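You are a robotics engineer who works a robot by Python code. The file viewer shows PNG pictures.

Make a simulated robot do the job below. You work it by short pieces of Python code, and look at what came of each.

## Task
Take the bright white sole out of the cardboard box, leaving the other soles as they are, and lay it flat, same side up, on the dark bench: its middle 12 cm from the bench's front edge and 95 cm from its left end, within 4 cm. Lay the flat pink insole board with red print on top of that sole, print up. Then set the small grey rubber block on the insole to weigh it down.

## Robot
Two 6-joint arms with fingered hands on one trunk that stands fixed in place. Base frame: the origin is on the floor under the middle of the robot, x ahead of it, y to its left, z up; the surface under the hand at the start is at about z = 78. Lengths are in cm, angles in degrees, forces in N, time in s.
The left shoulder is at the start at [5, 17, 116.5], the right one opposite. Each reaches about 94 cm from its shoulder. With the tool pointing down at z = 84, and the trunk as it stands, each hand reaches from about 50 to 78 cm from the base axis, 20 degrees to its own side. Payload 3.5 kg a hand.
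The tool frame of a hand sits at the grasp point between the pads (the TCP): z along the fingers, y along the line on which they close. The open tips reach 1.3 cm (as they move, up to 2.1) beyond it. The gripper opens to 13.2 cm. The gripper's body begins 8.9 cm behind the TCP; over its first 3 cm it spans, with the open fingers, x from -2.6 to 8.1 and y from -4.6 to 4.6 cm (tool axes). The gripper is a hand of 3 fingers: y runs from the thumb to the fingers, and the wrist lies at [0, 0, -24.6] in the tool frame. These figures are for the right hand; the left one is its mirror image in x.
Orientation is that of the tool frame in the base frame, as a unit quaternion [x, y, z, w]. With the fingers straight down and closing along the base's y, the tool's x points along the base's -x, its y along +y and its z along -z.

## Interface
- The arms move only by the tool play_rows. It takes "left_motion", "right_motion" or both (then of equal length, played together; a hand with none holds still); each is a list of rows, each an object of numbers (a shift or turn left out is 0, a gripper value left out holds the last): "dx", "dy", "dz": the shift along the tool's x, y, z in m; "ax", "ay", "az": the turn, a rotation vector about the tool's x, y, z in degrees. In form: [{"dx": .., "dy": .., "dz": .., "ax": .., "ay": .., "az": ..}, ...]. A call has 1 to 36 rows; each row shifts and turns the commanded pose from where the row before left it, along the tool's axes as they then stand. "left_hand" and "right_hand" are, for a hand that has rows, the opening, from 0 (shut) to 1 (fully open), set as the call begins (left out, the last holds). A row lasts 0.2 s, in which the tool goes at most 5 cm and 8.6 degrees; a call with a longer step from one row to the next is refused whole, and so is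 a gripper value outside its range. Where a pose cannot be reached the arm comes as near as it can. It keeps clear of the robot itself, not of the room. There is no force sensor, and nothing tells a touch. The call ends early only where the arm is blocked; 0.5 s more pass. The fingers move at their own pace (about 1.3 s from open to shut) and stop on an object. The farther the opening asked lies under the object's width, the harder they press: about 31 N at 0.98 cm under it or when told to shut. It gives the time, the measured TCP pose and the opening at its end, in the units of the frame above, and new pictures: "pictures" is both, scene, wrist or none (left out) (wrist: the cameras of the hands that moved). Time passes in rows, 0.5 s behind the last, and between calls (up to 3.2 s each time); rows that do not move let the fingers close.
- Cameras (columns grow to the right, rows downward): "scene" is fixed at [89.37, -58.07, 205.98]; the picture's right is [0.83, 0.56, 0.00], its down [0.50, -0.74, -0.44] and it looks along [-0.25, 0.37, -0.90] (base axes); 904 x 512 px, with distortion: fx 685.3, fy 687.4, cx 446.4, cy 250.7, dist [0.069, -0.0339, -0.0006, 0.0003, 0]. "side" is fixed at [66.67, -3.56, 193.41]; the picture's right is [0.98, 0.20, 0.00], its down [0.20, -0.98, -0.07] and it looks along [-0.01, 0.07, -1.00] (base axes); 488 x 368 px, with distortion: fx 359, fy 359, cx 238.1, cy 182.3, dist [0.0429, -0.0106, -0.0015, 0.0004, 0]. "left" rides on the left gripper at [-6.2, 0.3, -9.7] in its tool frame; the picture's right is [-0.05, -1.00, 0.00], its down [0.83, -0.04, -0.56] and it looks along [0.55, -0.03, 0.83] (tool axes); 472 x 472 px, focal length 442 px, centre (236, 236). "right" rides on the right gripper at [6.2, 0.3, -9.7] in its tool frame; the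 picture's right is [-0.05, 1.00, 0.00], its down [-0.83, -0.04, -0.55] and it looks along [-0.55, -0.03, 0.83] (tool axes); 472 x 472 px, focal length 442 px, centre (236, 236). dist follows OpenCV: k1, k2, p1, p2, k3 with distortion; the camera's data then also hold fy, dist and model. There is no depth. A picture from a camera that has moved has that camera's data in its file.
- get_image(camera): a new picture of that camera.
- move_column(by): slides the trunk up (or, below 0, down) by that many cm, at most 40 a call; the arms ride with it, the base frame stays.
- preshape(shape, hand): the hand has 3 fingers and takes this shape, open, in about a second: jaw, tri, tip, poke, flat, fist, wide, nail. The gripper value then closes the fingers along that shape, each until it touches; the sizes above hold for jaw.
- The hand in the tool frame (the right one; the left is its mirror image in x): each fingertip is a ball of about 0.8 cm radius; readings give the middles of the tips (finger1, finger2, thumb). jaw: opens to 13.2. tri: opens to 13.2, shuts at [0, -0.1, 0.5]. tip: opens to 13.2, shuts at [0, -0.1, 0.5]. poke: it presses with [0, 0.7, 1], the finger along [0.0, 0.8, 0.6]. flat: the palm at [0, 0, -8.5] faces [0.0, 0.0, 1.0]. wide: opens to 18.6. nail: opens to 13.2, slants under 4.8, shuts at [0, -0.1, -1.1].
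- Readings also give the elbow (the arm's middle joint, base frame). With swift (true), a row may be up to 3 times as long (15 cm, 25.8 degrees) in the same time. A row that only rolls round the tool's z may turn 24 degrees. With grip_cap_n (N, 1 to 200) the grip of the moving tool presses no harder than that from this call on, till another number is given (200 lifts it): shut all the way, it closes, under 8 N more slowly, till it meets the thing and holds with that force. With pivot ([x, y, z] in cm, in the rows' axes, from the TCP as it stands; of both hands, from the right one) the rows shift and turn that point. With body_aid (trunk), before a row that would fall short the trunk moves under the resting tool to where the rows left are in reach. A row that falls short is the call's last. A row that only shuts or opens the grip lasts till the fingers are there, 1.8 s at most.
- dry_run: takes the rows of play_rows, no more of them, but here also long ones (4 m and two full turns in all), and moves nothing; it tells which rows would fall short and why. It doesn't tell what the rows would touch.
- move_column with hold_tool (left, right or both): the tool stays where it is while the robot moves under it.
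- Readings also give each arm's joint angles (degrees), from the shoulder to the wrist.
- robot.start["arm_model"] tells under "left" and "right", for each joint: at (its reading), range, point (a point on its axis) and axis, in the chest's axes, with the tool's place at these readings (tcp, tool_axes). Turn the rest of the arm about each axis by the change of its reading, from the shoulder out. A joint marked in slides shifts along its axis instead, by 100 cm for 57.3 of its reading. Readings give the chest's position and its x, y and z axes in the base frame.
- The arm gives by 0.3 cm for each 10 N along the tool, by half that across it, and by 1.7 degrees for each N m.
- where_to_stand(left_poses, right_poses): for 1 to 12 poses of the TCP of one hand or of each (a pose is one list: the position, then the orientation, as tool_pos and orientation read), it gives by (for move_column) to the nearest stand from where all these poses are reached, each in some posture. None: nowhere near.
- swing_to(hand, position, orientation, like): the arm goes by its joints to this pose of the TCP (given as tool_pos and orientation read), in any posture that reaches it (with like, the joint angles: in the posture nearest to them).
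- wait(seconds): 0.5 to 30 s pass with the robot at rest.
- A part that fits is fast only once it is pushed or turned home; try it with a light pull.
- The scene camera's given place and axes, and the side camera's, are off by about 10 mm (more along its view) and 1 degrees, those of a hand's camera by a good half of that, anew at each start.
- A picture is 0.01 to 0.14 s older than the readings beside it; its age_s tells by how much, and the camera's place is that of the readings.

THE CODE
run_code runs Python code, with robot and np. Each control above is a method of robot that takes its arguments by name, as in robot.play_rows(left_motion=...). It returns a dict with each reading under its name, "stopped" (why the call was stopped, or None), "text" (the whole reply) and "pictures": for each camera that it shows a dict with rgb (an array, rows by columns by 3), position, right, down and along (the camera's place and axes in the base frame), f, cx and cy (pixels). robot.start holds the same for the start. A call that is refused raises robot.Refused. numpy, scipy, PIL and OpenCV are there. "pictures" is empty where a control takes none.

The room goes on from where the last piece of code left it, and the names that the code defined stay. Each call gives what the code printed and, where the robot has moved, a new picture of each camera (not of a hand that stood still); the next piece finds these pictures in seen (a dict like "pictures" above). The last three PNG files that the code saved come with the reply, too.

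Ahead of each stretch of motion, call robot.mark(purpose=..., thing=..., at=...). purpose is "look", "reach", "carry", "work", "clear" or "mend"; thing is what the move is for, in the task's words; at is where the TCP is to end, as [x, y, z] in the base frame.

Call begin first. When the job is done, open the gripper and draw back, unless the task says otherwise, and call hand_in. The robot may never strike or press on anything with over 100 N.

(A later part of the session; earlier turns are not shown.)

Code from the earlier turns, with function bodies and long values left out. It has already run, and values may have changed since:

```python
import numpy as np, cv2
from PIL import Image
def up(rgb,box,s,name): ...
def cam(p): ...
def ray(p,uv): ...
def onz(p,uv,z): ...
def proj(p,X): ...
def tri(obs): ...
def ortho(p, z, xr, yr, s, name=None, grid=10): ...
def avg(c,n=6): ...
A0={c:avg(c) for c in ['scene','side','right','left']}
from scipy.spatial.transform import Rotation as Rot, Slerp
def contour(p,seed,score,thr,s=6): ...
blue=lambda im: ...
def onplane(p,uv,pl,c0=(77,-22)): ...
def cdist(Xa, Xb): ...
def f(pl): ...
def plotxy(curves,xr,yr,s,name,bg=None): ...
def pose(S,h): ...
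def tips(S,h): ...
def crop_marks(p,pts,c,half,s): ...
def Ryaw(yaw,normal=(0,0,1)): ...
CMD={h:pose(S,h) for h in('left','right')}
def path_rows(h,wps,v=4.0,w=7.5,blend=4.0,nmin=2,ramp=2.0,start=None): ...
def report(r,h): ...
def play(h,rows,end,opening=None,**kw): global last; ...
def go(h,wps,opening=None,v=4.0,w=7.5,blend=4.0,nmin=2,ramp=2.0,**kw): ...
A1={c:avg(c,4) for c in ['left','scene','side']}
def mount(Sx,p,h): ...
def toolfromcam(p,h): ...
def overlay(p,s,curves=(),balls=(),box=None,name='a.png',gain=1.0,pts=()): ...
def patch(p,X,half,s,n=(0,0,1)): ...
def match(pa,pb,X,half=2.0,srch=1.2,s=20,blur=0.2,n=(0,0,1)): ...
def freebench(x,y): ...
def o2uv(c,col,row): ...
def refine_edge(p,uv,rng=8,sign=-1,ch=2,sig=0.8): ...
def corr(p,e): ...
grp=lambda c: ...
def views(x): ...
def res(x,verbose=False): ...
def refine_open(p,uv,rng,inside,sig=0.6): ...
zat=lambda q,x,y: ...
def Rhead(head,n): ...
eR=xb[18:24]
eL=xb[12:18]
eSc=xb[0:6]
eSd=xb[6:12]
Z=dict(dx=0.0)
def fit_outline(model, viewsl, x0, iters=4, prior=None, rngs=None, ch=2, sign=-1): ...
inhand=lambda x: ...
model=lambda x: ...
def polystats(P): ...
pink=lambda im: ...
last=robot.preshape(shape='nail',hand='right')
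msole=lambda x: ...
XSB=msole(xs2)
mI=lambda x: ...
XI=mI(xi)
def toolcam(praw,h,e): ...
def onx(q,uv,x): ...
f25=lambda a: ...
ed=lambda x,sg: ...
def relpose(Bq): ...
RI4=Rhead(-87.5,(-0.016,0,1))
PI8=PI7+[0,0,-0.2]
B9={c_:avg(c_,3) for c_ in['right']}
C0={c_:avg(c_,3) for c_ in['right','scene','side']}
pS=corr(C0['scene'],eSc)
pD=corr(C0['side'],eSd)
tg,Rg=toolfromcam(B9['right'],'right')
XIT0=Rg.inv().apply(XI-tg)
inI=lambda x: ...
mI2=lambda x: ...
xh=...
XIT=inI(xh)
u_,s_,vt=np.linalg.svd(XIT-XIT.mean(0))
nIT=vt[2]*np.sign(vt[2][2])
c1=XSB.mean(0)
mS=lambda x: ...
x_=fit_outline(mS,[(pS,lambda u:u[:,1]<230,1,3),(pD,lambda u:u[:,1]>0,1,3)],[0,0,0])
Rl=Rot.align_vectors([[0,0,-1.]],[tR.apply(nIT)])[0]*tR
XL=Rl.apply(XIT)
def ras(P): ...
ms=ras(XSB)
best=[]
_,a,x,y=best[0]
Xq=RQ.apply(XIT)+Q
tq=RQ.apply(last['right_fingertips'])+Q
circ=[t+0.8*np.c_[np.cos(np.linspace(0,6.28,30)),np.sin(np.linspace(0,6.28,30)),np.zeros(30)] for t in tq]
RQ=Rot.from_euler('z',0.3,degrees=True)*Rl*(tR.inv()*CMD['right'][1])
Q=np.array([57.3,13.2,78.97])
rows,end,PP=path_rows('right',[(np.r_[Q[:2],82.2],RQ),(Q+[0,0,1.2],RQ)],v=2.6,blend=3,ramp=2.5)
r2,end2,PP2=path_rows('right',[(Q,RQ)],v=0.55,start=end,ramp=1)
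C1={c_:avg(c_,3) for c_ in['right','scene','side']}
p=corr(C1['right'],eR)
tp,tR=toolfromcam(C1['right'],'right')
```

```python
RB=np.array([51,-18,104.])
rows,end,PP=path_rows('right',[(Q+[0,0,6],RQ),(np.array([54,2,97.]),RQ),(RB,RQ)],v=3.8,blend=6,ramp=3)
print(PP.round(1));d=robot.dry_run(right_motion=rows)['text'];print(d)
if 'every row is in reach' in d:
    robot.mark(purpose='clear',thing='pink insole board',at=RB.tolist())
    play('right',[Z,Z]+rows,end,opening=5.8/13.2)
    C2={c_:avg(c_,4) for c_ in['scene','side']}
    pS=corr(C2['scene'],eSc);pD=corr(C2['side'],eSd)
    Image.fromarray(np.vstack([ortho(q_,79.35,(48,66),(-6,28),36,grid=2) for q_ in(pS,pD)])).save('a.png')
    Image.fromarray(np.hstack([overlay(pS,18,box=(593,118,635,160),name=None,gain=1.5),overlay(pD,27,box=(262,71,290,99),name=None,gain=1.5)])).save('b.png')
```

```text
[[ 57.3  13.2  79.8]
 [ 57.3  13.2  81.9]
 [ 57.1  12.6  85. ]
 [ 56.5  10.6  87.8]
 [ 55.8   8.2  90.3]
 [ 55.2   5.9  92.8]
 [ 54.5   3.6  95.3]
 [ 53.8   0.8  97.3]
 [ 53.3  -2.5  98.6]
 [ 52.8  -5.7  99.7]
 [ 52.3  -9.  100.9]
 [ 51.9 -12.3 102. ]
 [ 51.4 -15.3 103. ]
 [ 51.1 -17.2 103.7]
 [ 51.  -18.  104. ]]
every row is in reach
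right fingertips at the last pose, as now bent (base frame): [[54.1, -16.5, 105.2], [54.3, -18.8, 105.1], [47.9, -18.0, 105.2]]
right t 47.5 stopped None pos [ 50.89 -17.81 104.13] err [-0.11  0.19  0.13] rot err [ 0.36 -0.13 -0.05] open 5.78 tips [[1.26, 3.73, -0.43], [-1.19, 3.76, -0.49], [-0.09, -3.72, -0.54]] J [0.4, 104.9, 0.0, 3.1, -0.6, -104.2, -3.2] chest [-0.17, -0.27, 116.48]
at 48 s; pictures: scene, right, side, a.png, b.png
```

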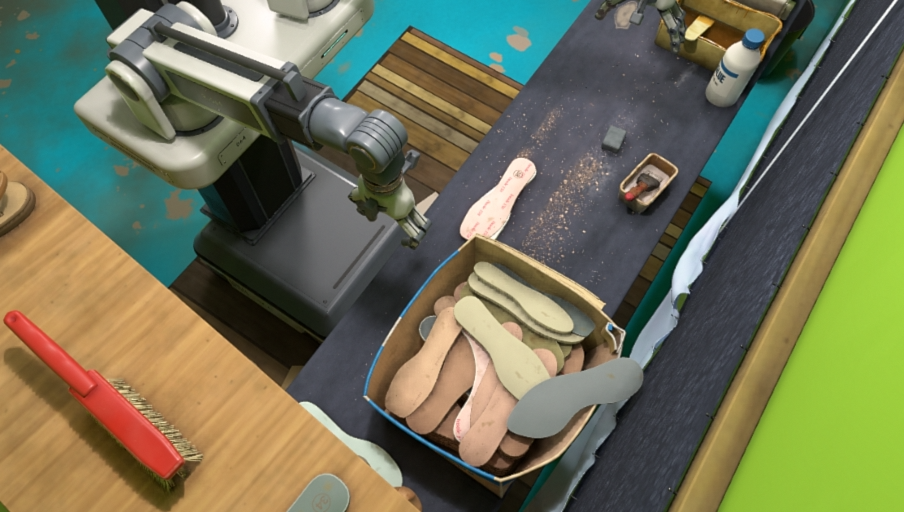

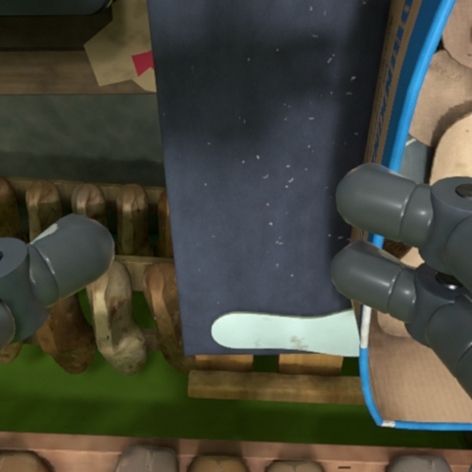

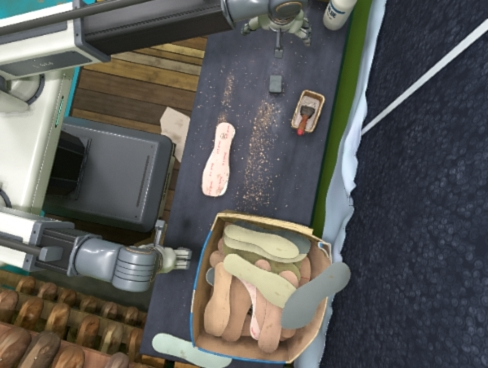

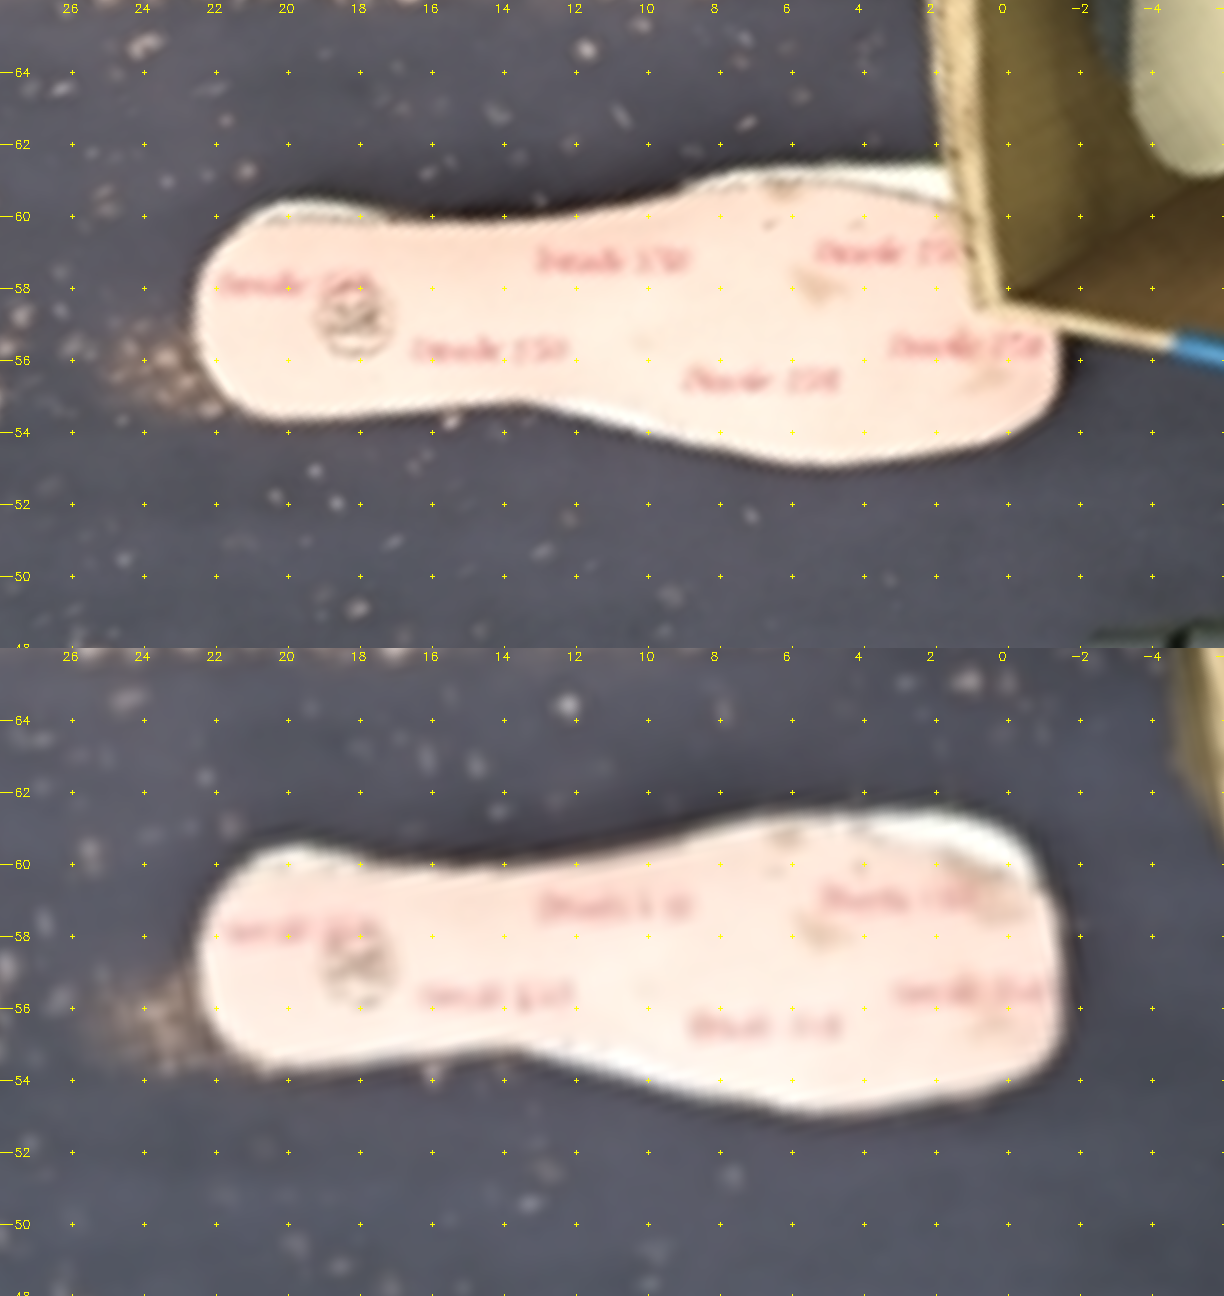

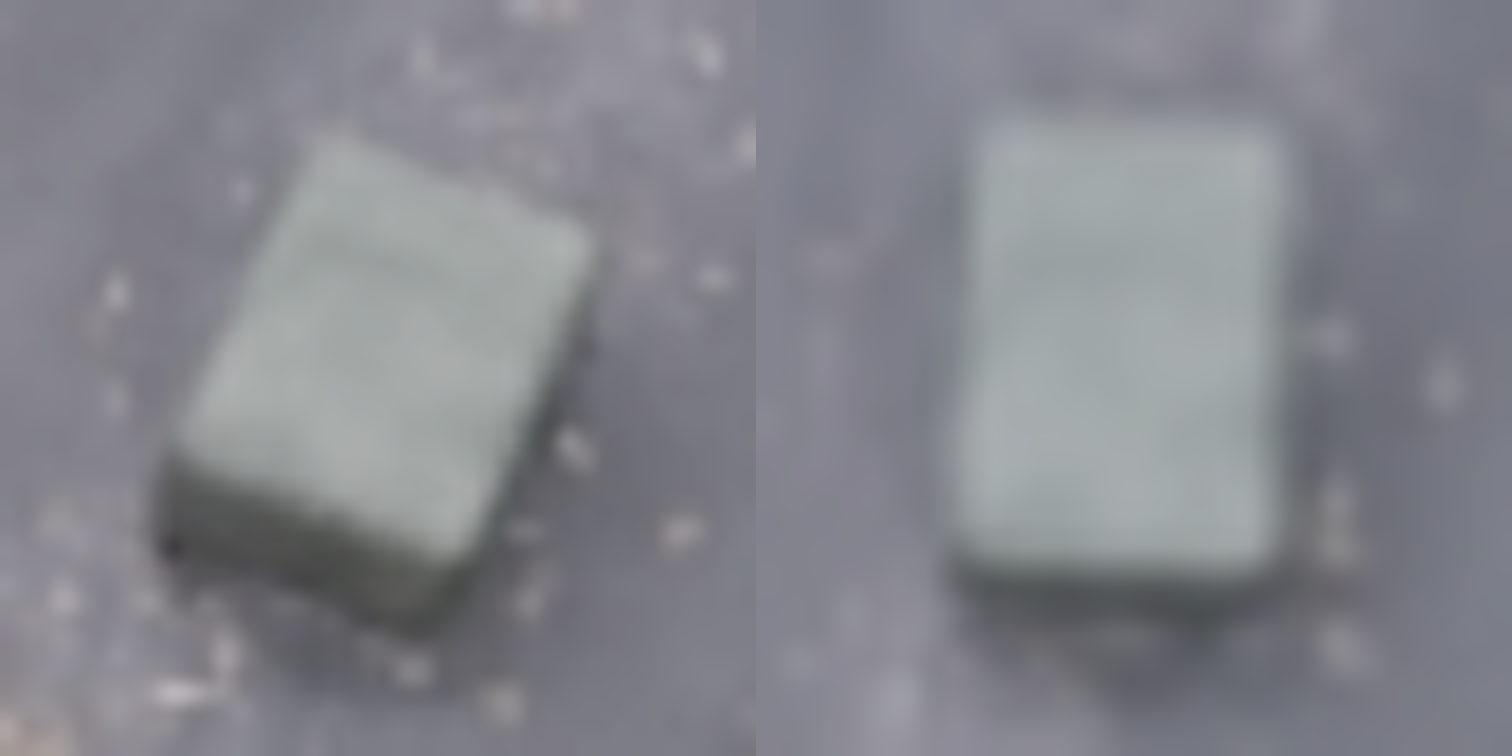

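```python
sc=(np.array([(325,118),(608,222),(458,572),(168,452)])+0.5)/18-0.5+[593,118]
sd_=(np.array([(975,115),(1295,118),(1277,575),(950,566)])-[756,0]+0.5)/27-0.5+[262,71]
BK=np.array([tri([(pS,a),(pD,b)])[0] for a,b in zip(sc,sd_)]);print(BK.round(2))
for zt in(80.3,80.6,81.0):
    print(zt,onz(pS,sc,zt).mean(0).round(2),onz(pD,sd_,zt).mean(0).round(2),'bottom',onz(pS,(np.array([(150,552),(432,642)])+0.5)/18-0.5+[593,118],78.0).round(2).tolist(),onz(pS,sc[[3,2]],zt).round(2).tolist())
d1=(BK[3]-BK[0]+BK[2]-BK[1])/2;d2=(BK[1]-BK[0]+BK[2]-BK[3])/2
print(np.linalg.norm(d1[:2]),np.linalg.norm(d2[:2]),np.degrees(np.arctan2(d1[1],d1[0])),np.degrees(np.arctan2(d2[1],d2[0])))
cb=BK.mean(0);RK=Rhead(-81,(0,0,1))
rows,end,PP=path_rows('left',[(np.r_[cb[:2],88],RK),(np.r_[cb[:2],79.8],RK)])
print(robot.dry_run(left_motion=rows)['text'])
```

```text
[[67.89 39.93 80.58]
 [71.54 40.69 80.34]
 [72.39 35.39 79.93]
 [68.63 34.62 80.4 ]]
80.3 [70.11 37.67 80.3 ] [70.11 37.66 80.3 ] bottom [[68.8, 34.96, 78.0], [72.32, 35.7, 78.0]] [[68.64, 34.71, 80.3], [72.4, 35.1, 80.3]]
80.6 [70.16 37.44 80.6 ] [70.1  37.55 80.6 ] bottom [[68.8, 34.96, 78.0], [72.32, 35.7, 78.0]] [[68.69, 34.49, 80.6], [72.44, 34.88, 80.6]]
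81.0 [70.22 37.14 81.  ] [70.09 37.4  81.  ] bottom [[68.8, 34.96, 78.0], [72.32, 35.7, 78.0]] [[68.75, 34.2, 81.0], [72.49, 34.58, 81.0]]
5.359024668018016 3.7843127376853625 -81.46967792316521 11.686738501360706
every row is in reach
left fingertips at the last pose, as now bent (base frame): [[77.7, 37.7, 79.1], [77.3, 40.1, 79.1], [62.8, 36.6, 79.3]]
at 48 s; pictures: scene, side
```

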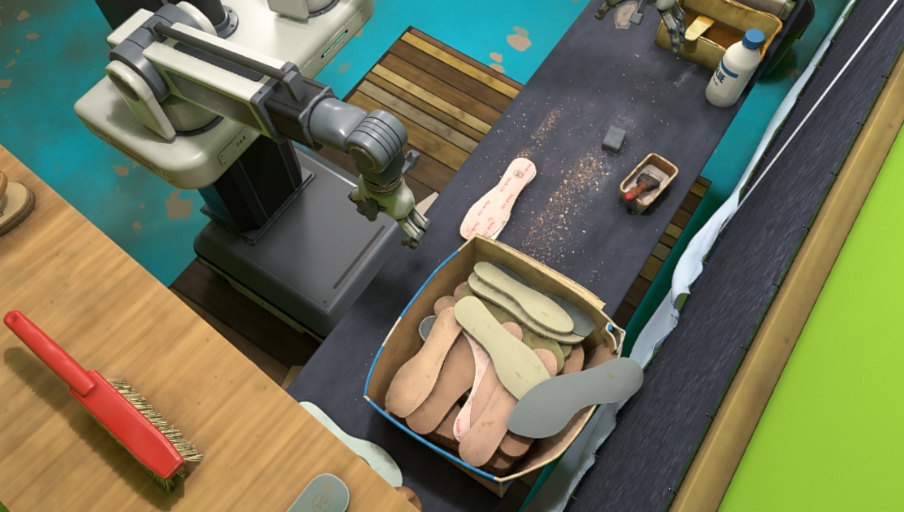

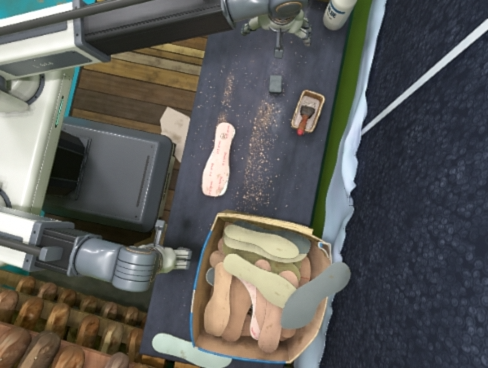

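```python
RK=Rhead(-80.5,(0,0,1));GK=np.array([70.1,37.7,79.7])
robot.mark(purpose='reach',thing='small grey rubber block',at=GK.tolist())
go('left',[(GK+[0,0,11],RK),(GK+[0,0,4.3],RK)],opening=6.2/13.2,blend=5)
D0={c_:avg(c_,3) for c_ in['left','scene','side']};S22=last
p=corr(D0['left'],eL);tp,tR=toolfromcam(D0['left'],'left');print(tp.round(2))
BKt=np.c_[BK[:,:2],np.full(4,80.25)]
_=overlay(p,2.5,[BKt[[0,1,2,3,0]]],tp+tR.apply(last['left_fingertips']),gain=1.4)
```

```text
left t 50.2 stopped None pos [70.23 37.74 83.86] err [ 0.13  0.04 -0.14] rot err [ 0.41 -0.05 -0.26] open 6.22 tips [[-1.27, 3.86, 0.46], [1.15, 3.93, 0.52], [-0.05, -3.98, 0.46]] J [17.7, 83.2, 0.0, 15.5, -0.2, -83.1, -8.4] chest [-0.16, -0.26, 116.48]
[70.31 37.62 83.81]
at 50 s; pictures: scene, left, side, a.png
```

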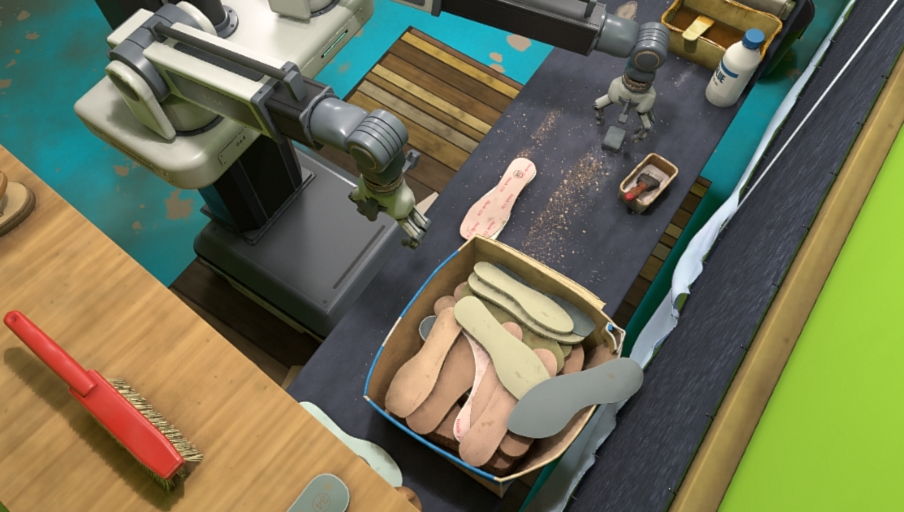

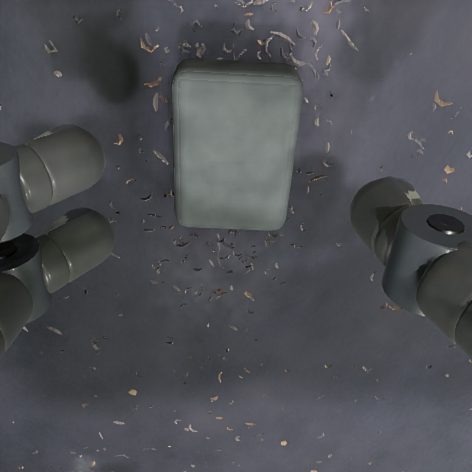

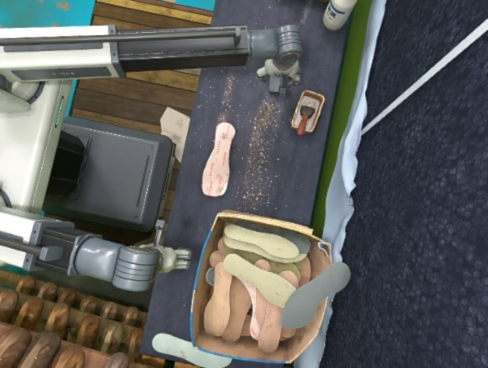

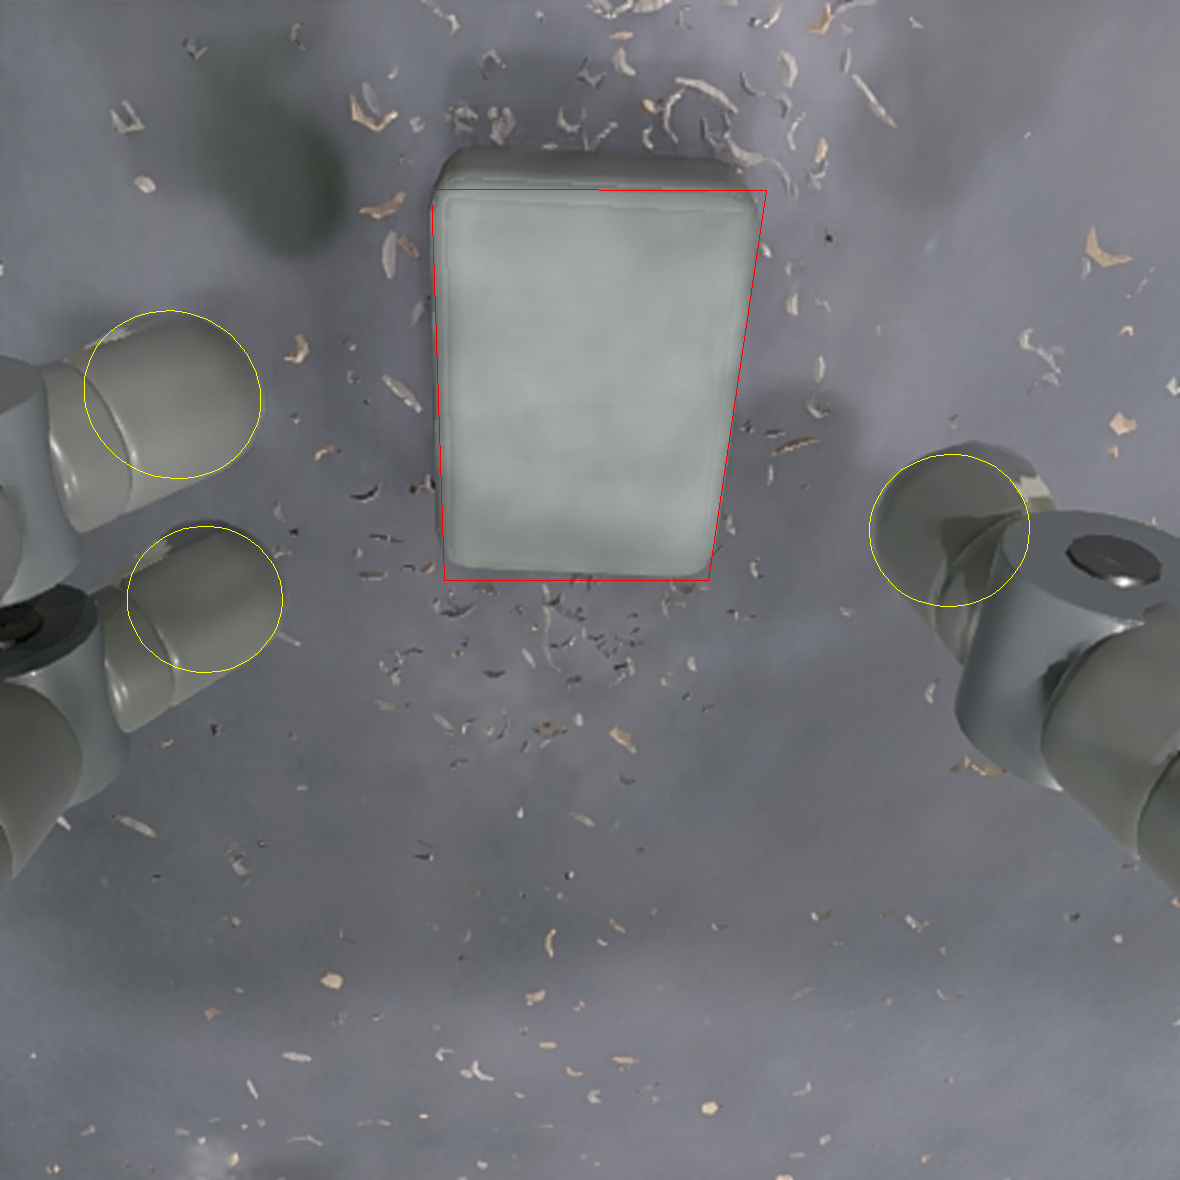

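```python
GK=np.array([70.05,37.7,79.8])
go('left',[(GK,RK)],v=1.6)
play('left',[Z]*3,CMD['left'],opening=0.0,grip_cap_n=12)
SG=last;D1={'left':avg('left',2)}
if 3.3<last['left_opening']<4.1:
    RK2=Rhead(-89,(0,0,1));PK=np.array([57.15,9.1,GK[2]+1.42])
    rows,end,PP=path_rows('left',[(GK+[0,0,6.5],RK),(np.r_[PK[:2],87.5],RK2),(PK+[0,0,1.3],RK2)],v=3.8,blend=6,ramp=2.5)
    r2,end2,PP2=path_rows('left',[(PK,RK2)],v=0.55,start=end,ramp=1)
    print(np.vstack([PP,PP2]).round(1))
    robot.mark(purpose='carry',thing='small grey rubber block',at=PK.round(1).tolist())
    play('left',rows+r2,end2)
    D2={c_:avg(c_,3) for c_ in['left','scene','side']}
    Image.fromarray(np.hstack([overlay(D1['left'],1.8,name=None,gain=1.4),overlay(D2['left'],1.8,name=None,gain=1.4)])).save('a.png')
```

```text
left t 51.3 stopped None pos [70.07 37.92 79.54] err [ 0.02  0.22 -0.26] rot err [ 0.41 -0.05 -0.26] open 6.22 tips [[-1.27, 3.86, 0.46], [1.15, 3.93, 0.52], [-0.05, -3.98, 0.46]] J [17.8, 79.7, 0.0, 15.8, -0.2, -79.7, -8.5] chest [-0.16, -0.25, 116.48]
left t 53.2 stopped None pos [70.07 37.91 79.56] err [ 0.02  0.21 -0.24] rot err [ 0.41 -0.05 -0.26] open 3.68 tips [[-1.2, 2.59, 0.5], [1.19, 2.57, 0.48], [-0.07, -2.62, 0.37]] J [17.8, 79.7, 0.0, 15.8, -0.2, -79.7, -8.5] chest [-0.16, -0.26, 116.48]
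[[70.1 37.7 80.9]
 [70.  37.7 83.5]
 [69.2 35.9 86.3]
 [67.7 32.5 86.5]
 [66.2 29.2 86.7]
 [64.7 25.8 86.8]
 [63.2 22.5 86.9]
 [61.7 19.1 87.1]
 [60.1 15.7 87.2]
 [58.6 12.4 87.4]
 [57.3  9.4 86.2]
 [57.2  9.1 83.6]
 [57.2  9.1 82.5]
 [57.2  9.1 82.1]
 [57.2  9.1 81.6]
 [57.2  9.1 81.2]]
left t 56.7 stopped None pos [57.27  9.25 81.09] err [ 0.12  0.15 -0.13] rot err [ 0.   -0.16 -0.19] open 3.64 tips [[-1.2, 2.59, 0.5], [1.19, 2.57, 0.48], [-0.07, -2.62, 0.37]] J [-8.2, 78.4, 0.0, 6.8, 0.1, -78.3, 9.0] chest [-0.17, -0.29, 116.48]
at 57 s; pictures: scene, left, side, a.png
```

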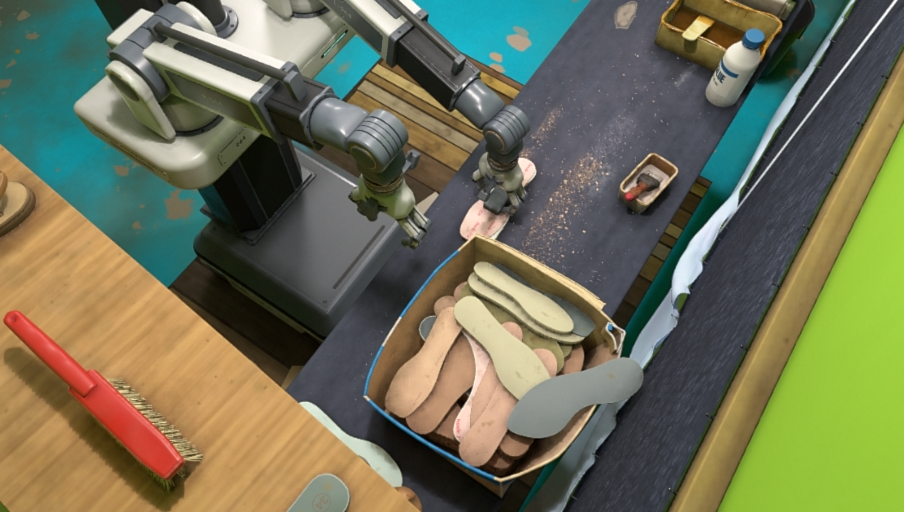

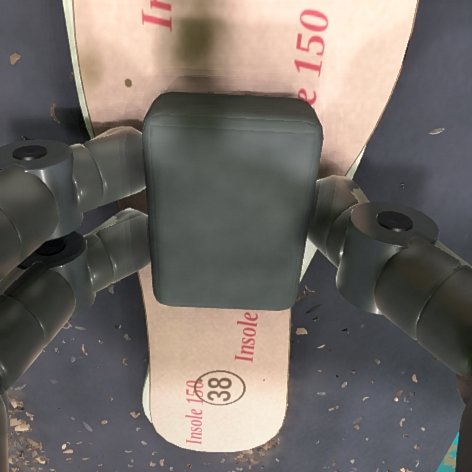

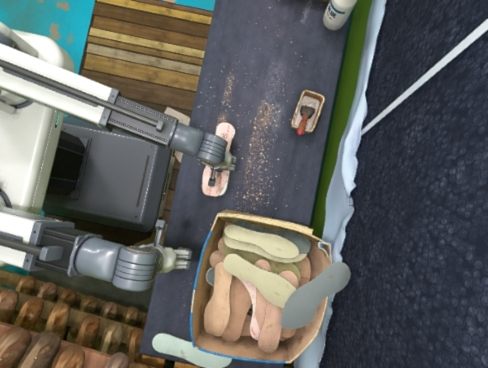

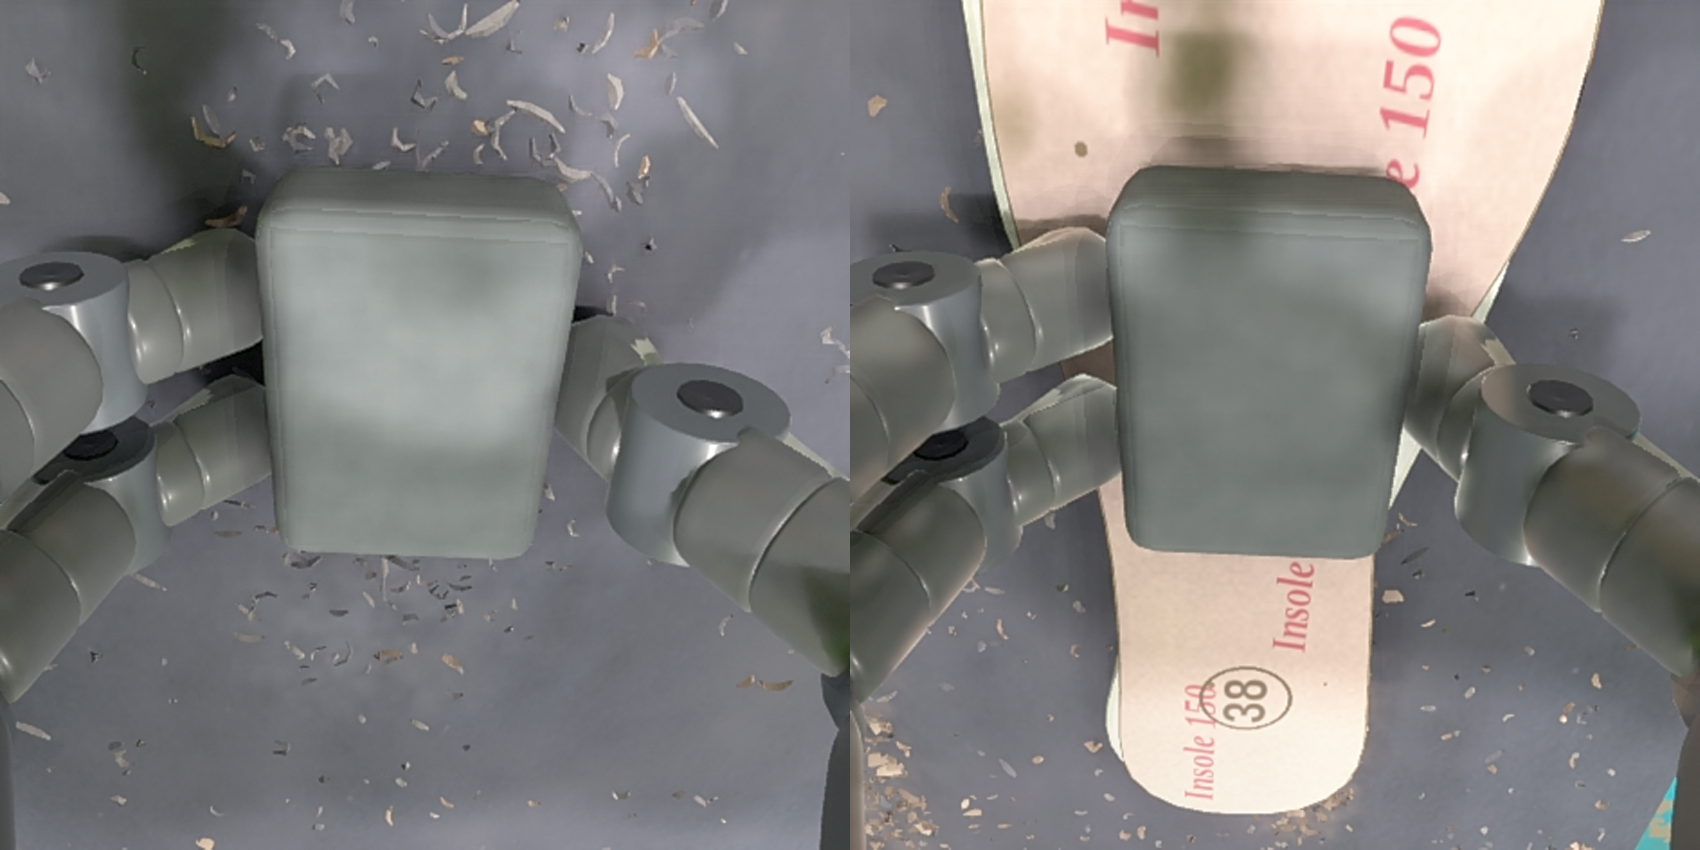

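```python
LB=np.array([56,30,104.])
rows,end,PP=path_rows('left',[(PK+[0,0,8],RK2),(LB,RK2)],v=3.8,blend=6,ramp=3)
rows=[Z,Z]+rows
d=robot.dry_run(left_motion=rows)['text'];print(d)
if 'every row is in reach' in d:
    robot.mark(purpose='clear',thing='small grey rubber block',at=LB.tolist())
    play('left',rows,end,opening=1.0,right_motion=[Z]*len(rows),right_hand=1.0)
    E={c_:avg(c_,4) for c_ in['scene','side']}
    pS=corr(E['scene'],eSc);pD=corr(E['side'],eSd)
    Image.fromarray(np.vstack([ortho(q_,79.3,(43,66),(-8,28),30,grid=2) for q_ in(pS,pD)])).save('a.png')
    Image.fromarray(np.hstack([overlay(A0['side'],4,box=(140,60,370,368),name=None),overlay(E['side'],4,box=(140,60,370,368),name=None)])).save('b.png')
    Image.fromarray(np.hstack([overlay(A1['scene'],3,box=(360,140,660,500),name=None),overlay(E['scene'],3,box=(360,140,660,500),name=None)])).save('c.png')
    cen_,mid_,*_=polystats(mS(x_));m=(cen_+mid_)/2;print('sole middle from front edge',round(m[0]-45.35,1),'from left end',round(104.6-m[1],1))
```

```text
every row is in reach
left fingertips at the last pose, as now bent (base frame): [[58.7, 29.0, 103.4], [58.6, 31.4, 103.4], [53.5, 30.1, 103.5]]
left t 61.4 stopped None pos [ 56.14  30.1  104.09] err [0.14 0.1  0.09] rot err [-0.08 -0.24 -0.19] open 13.05 tips [[-1.25, 7.33, 0.51], [1.17, 7.37, 0.49], [0.04, -7.5, 0.39]] J [14.7, 102.8, 0.0, 7.0, 0.2, -102.8, -14.0] chest [-0.18, -0.26, 116.48]
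sole middle from front edge 12.1 from left end 94.8
at 61 s; pictures: scene, right, left, side, a.png, b.png, c.png
```

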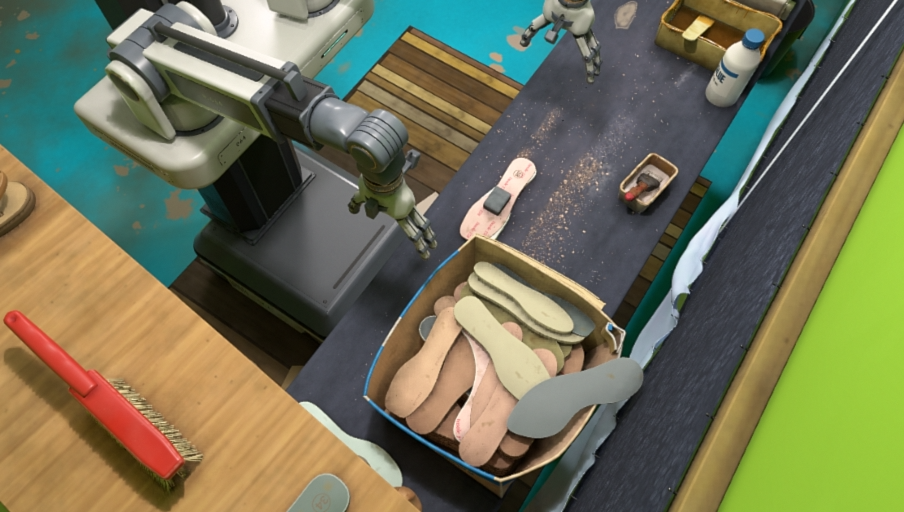

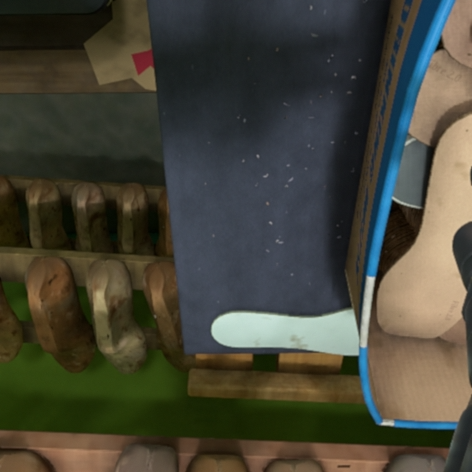

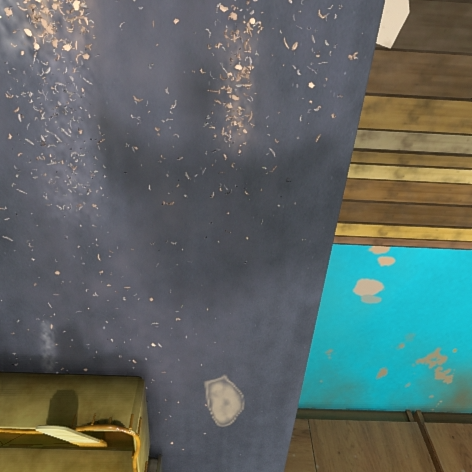

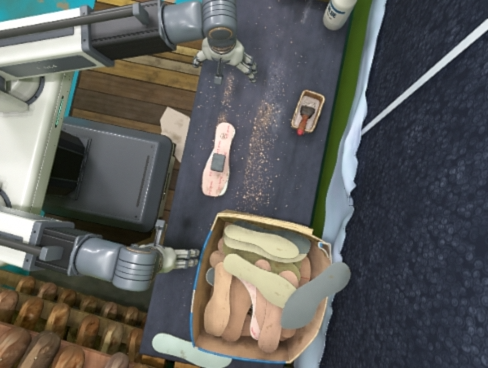

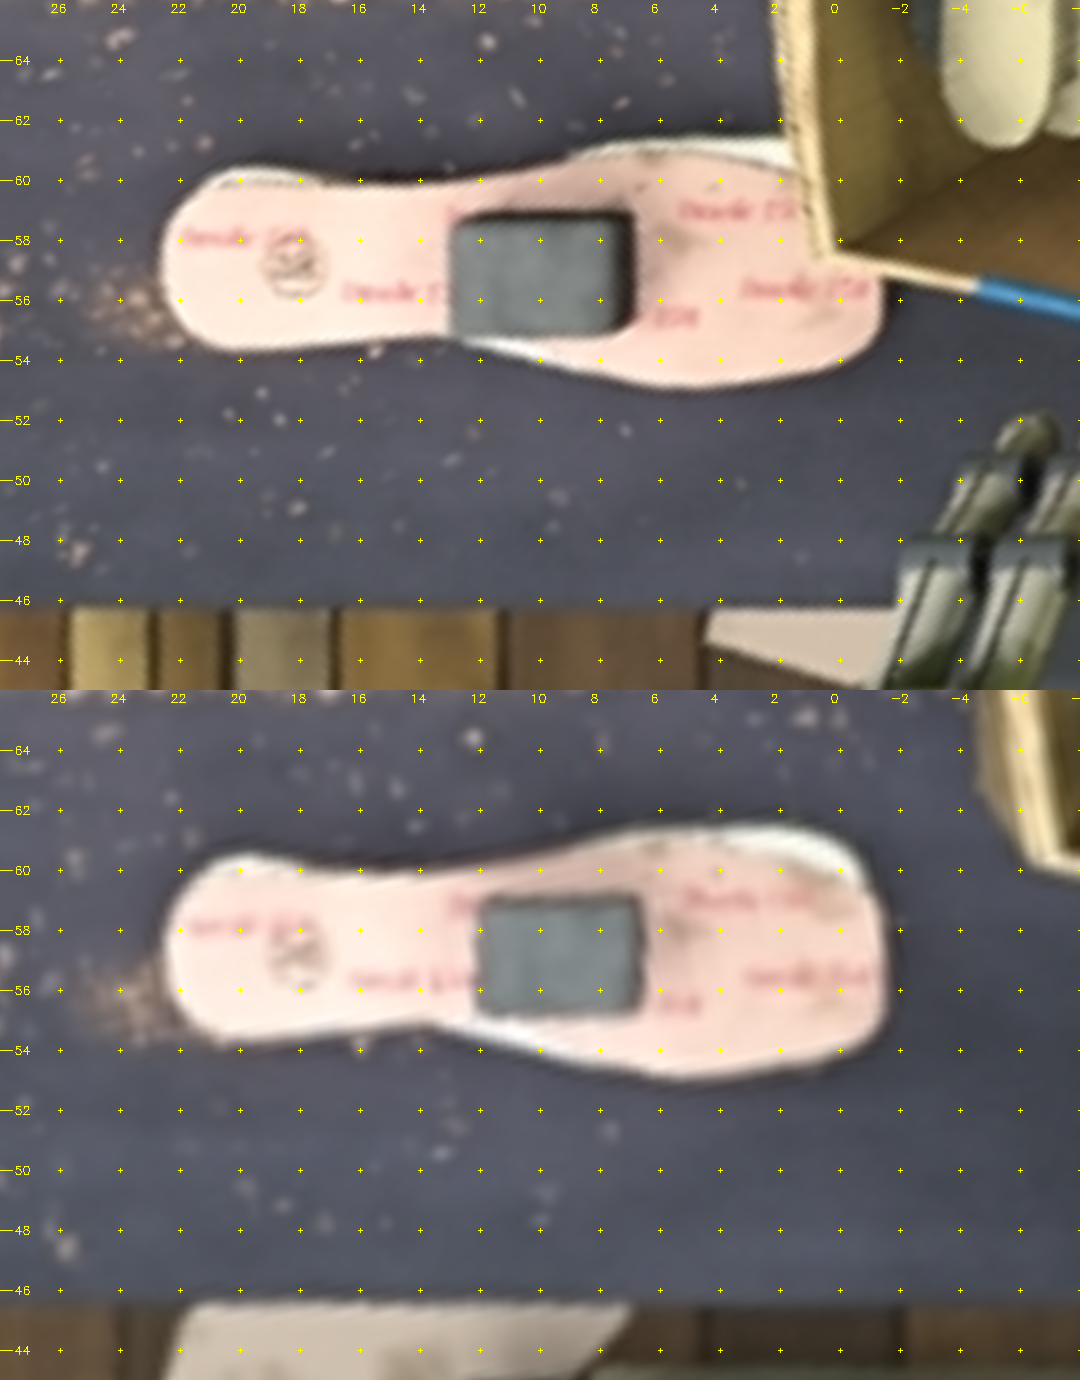

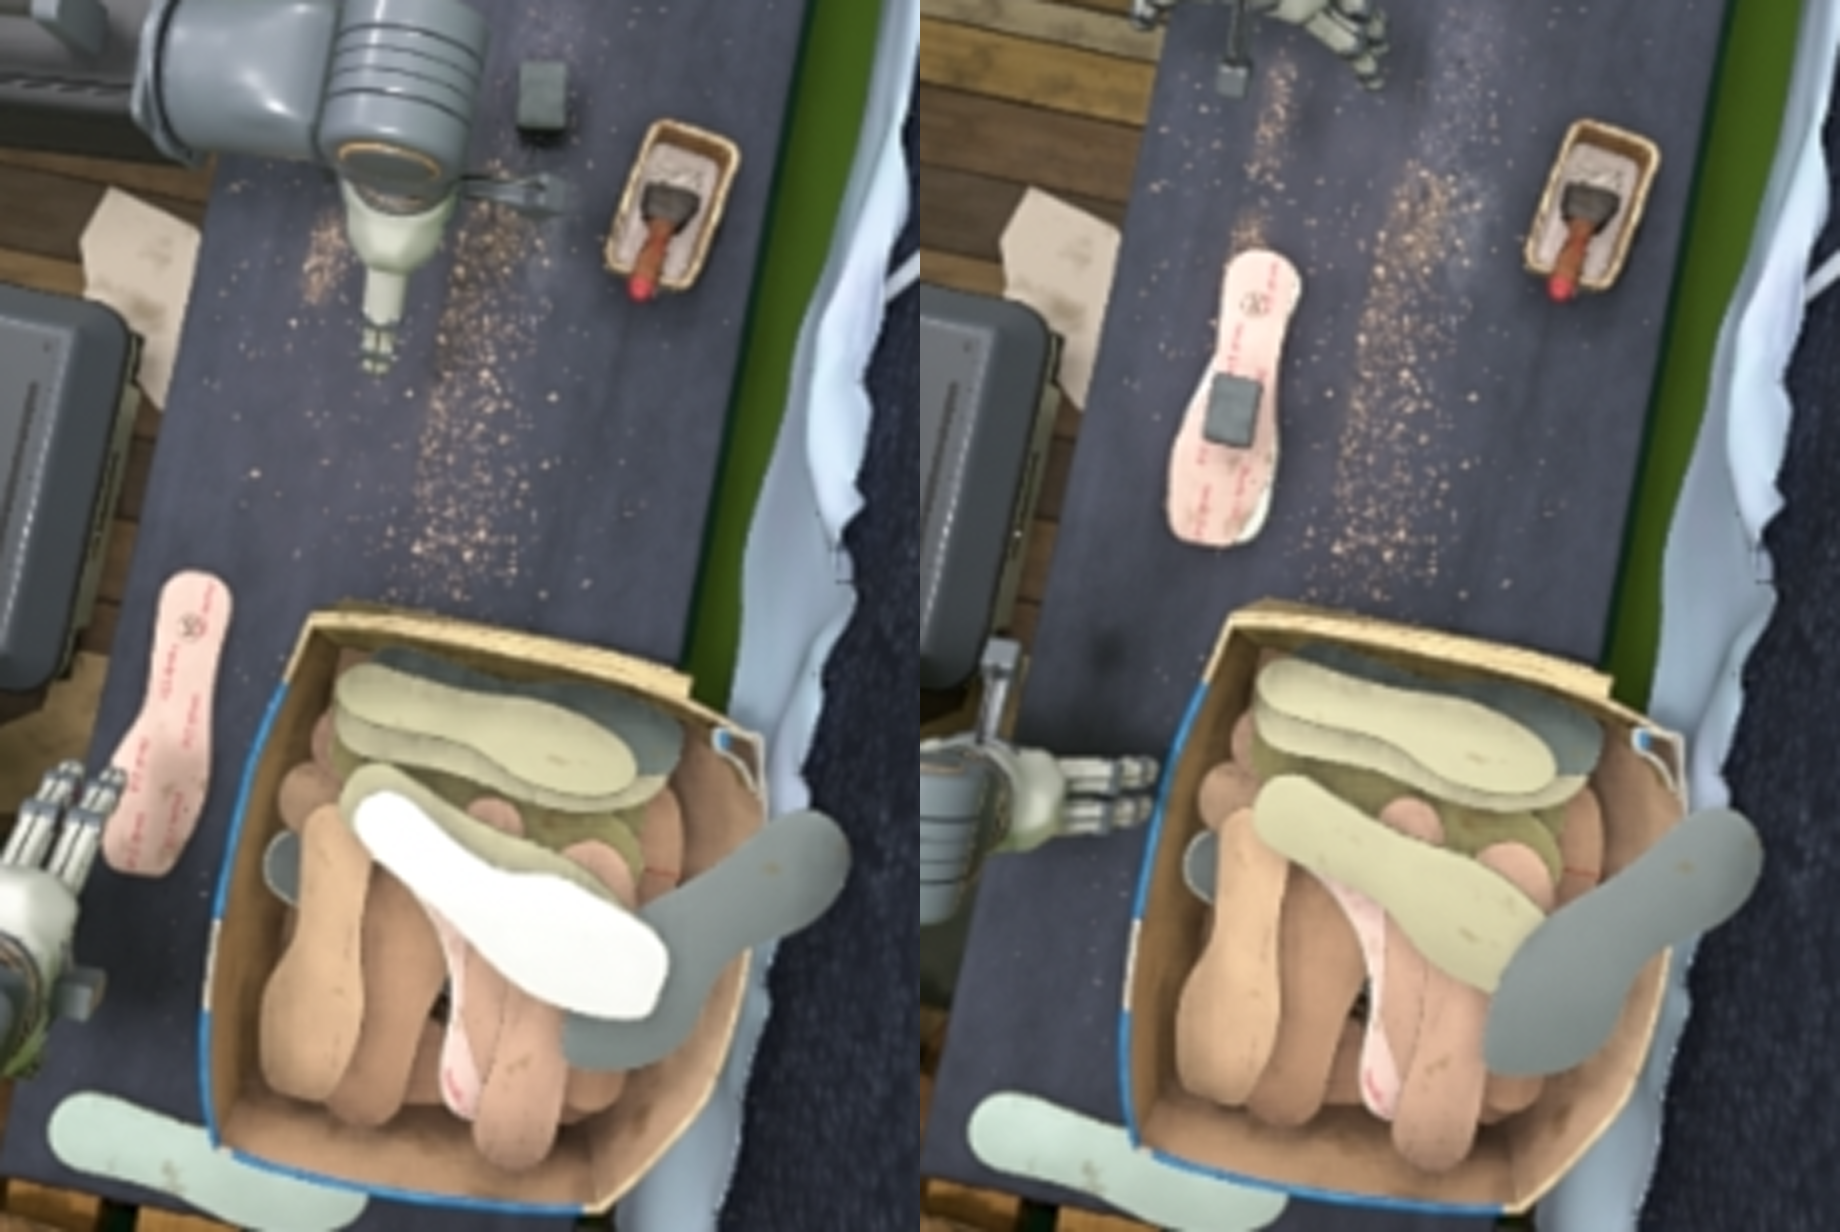

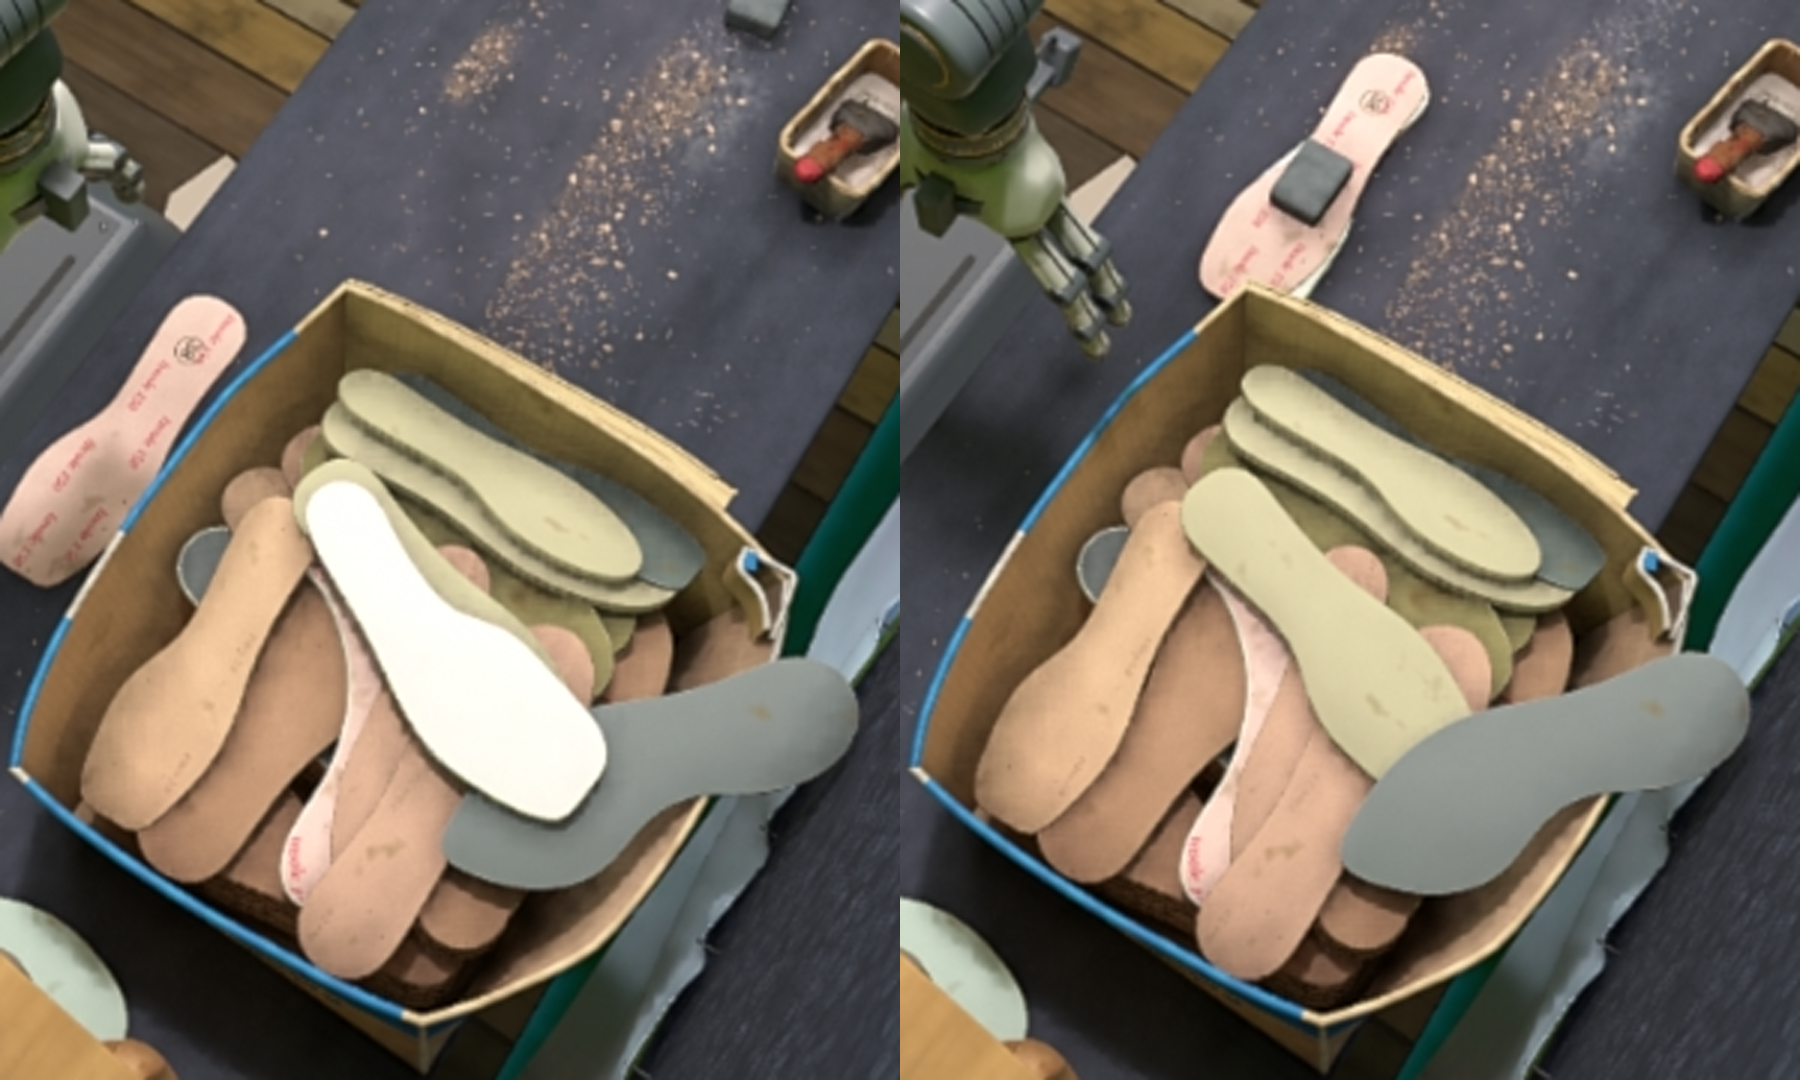

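Request:
hand_in()

```text
Handed in.
```

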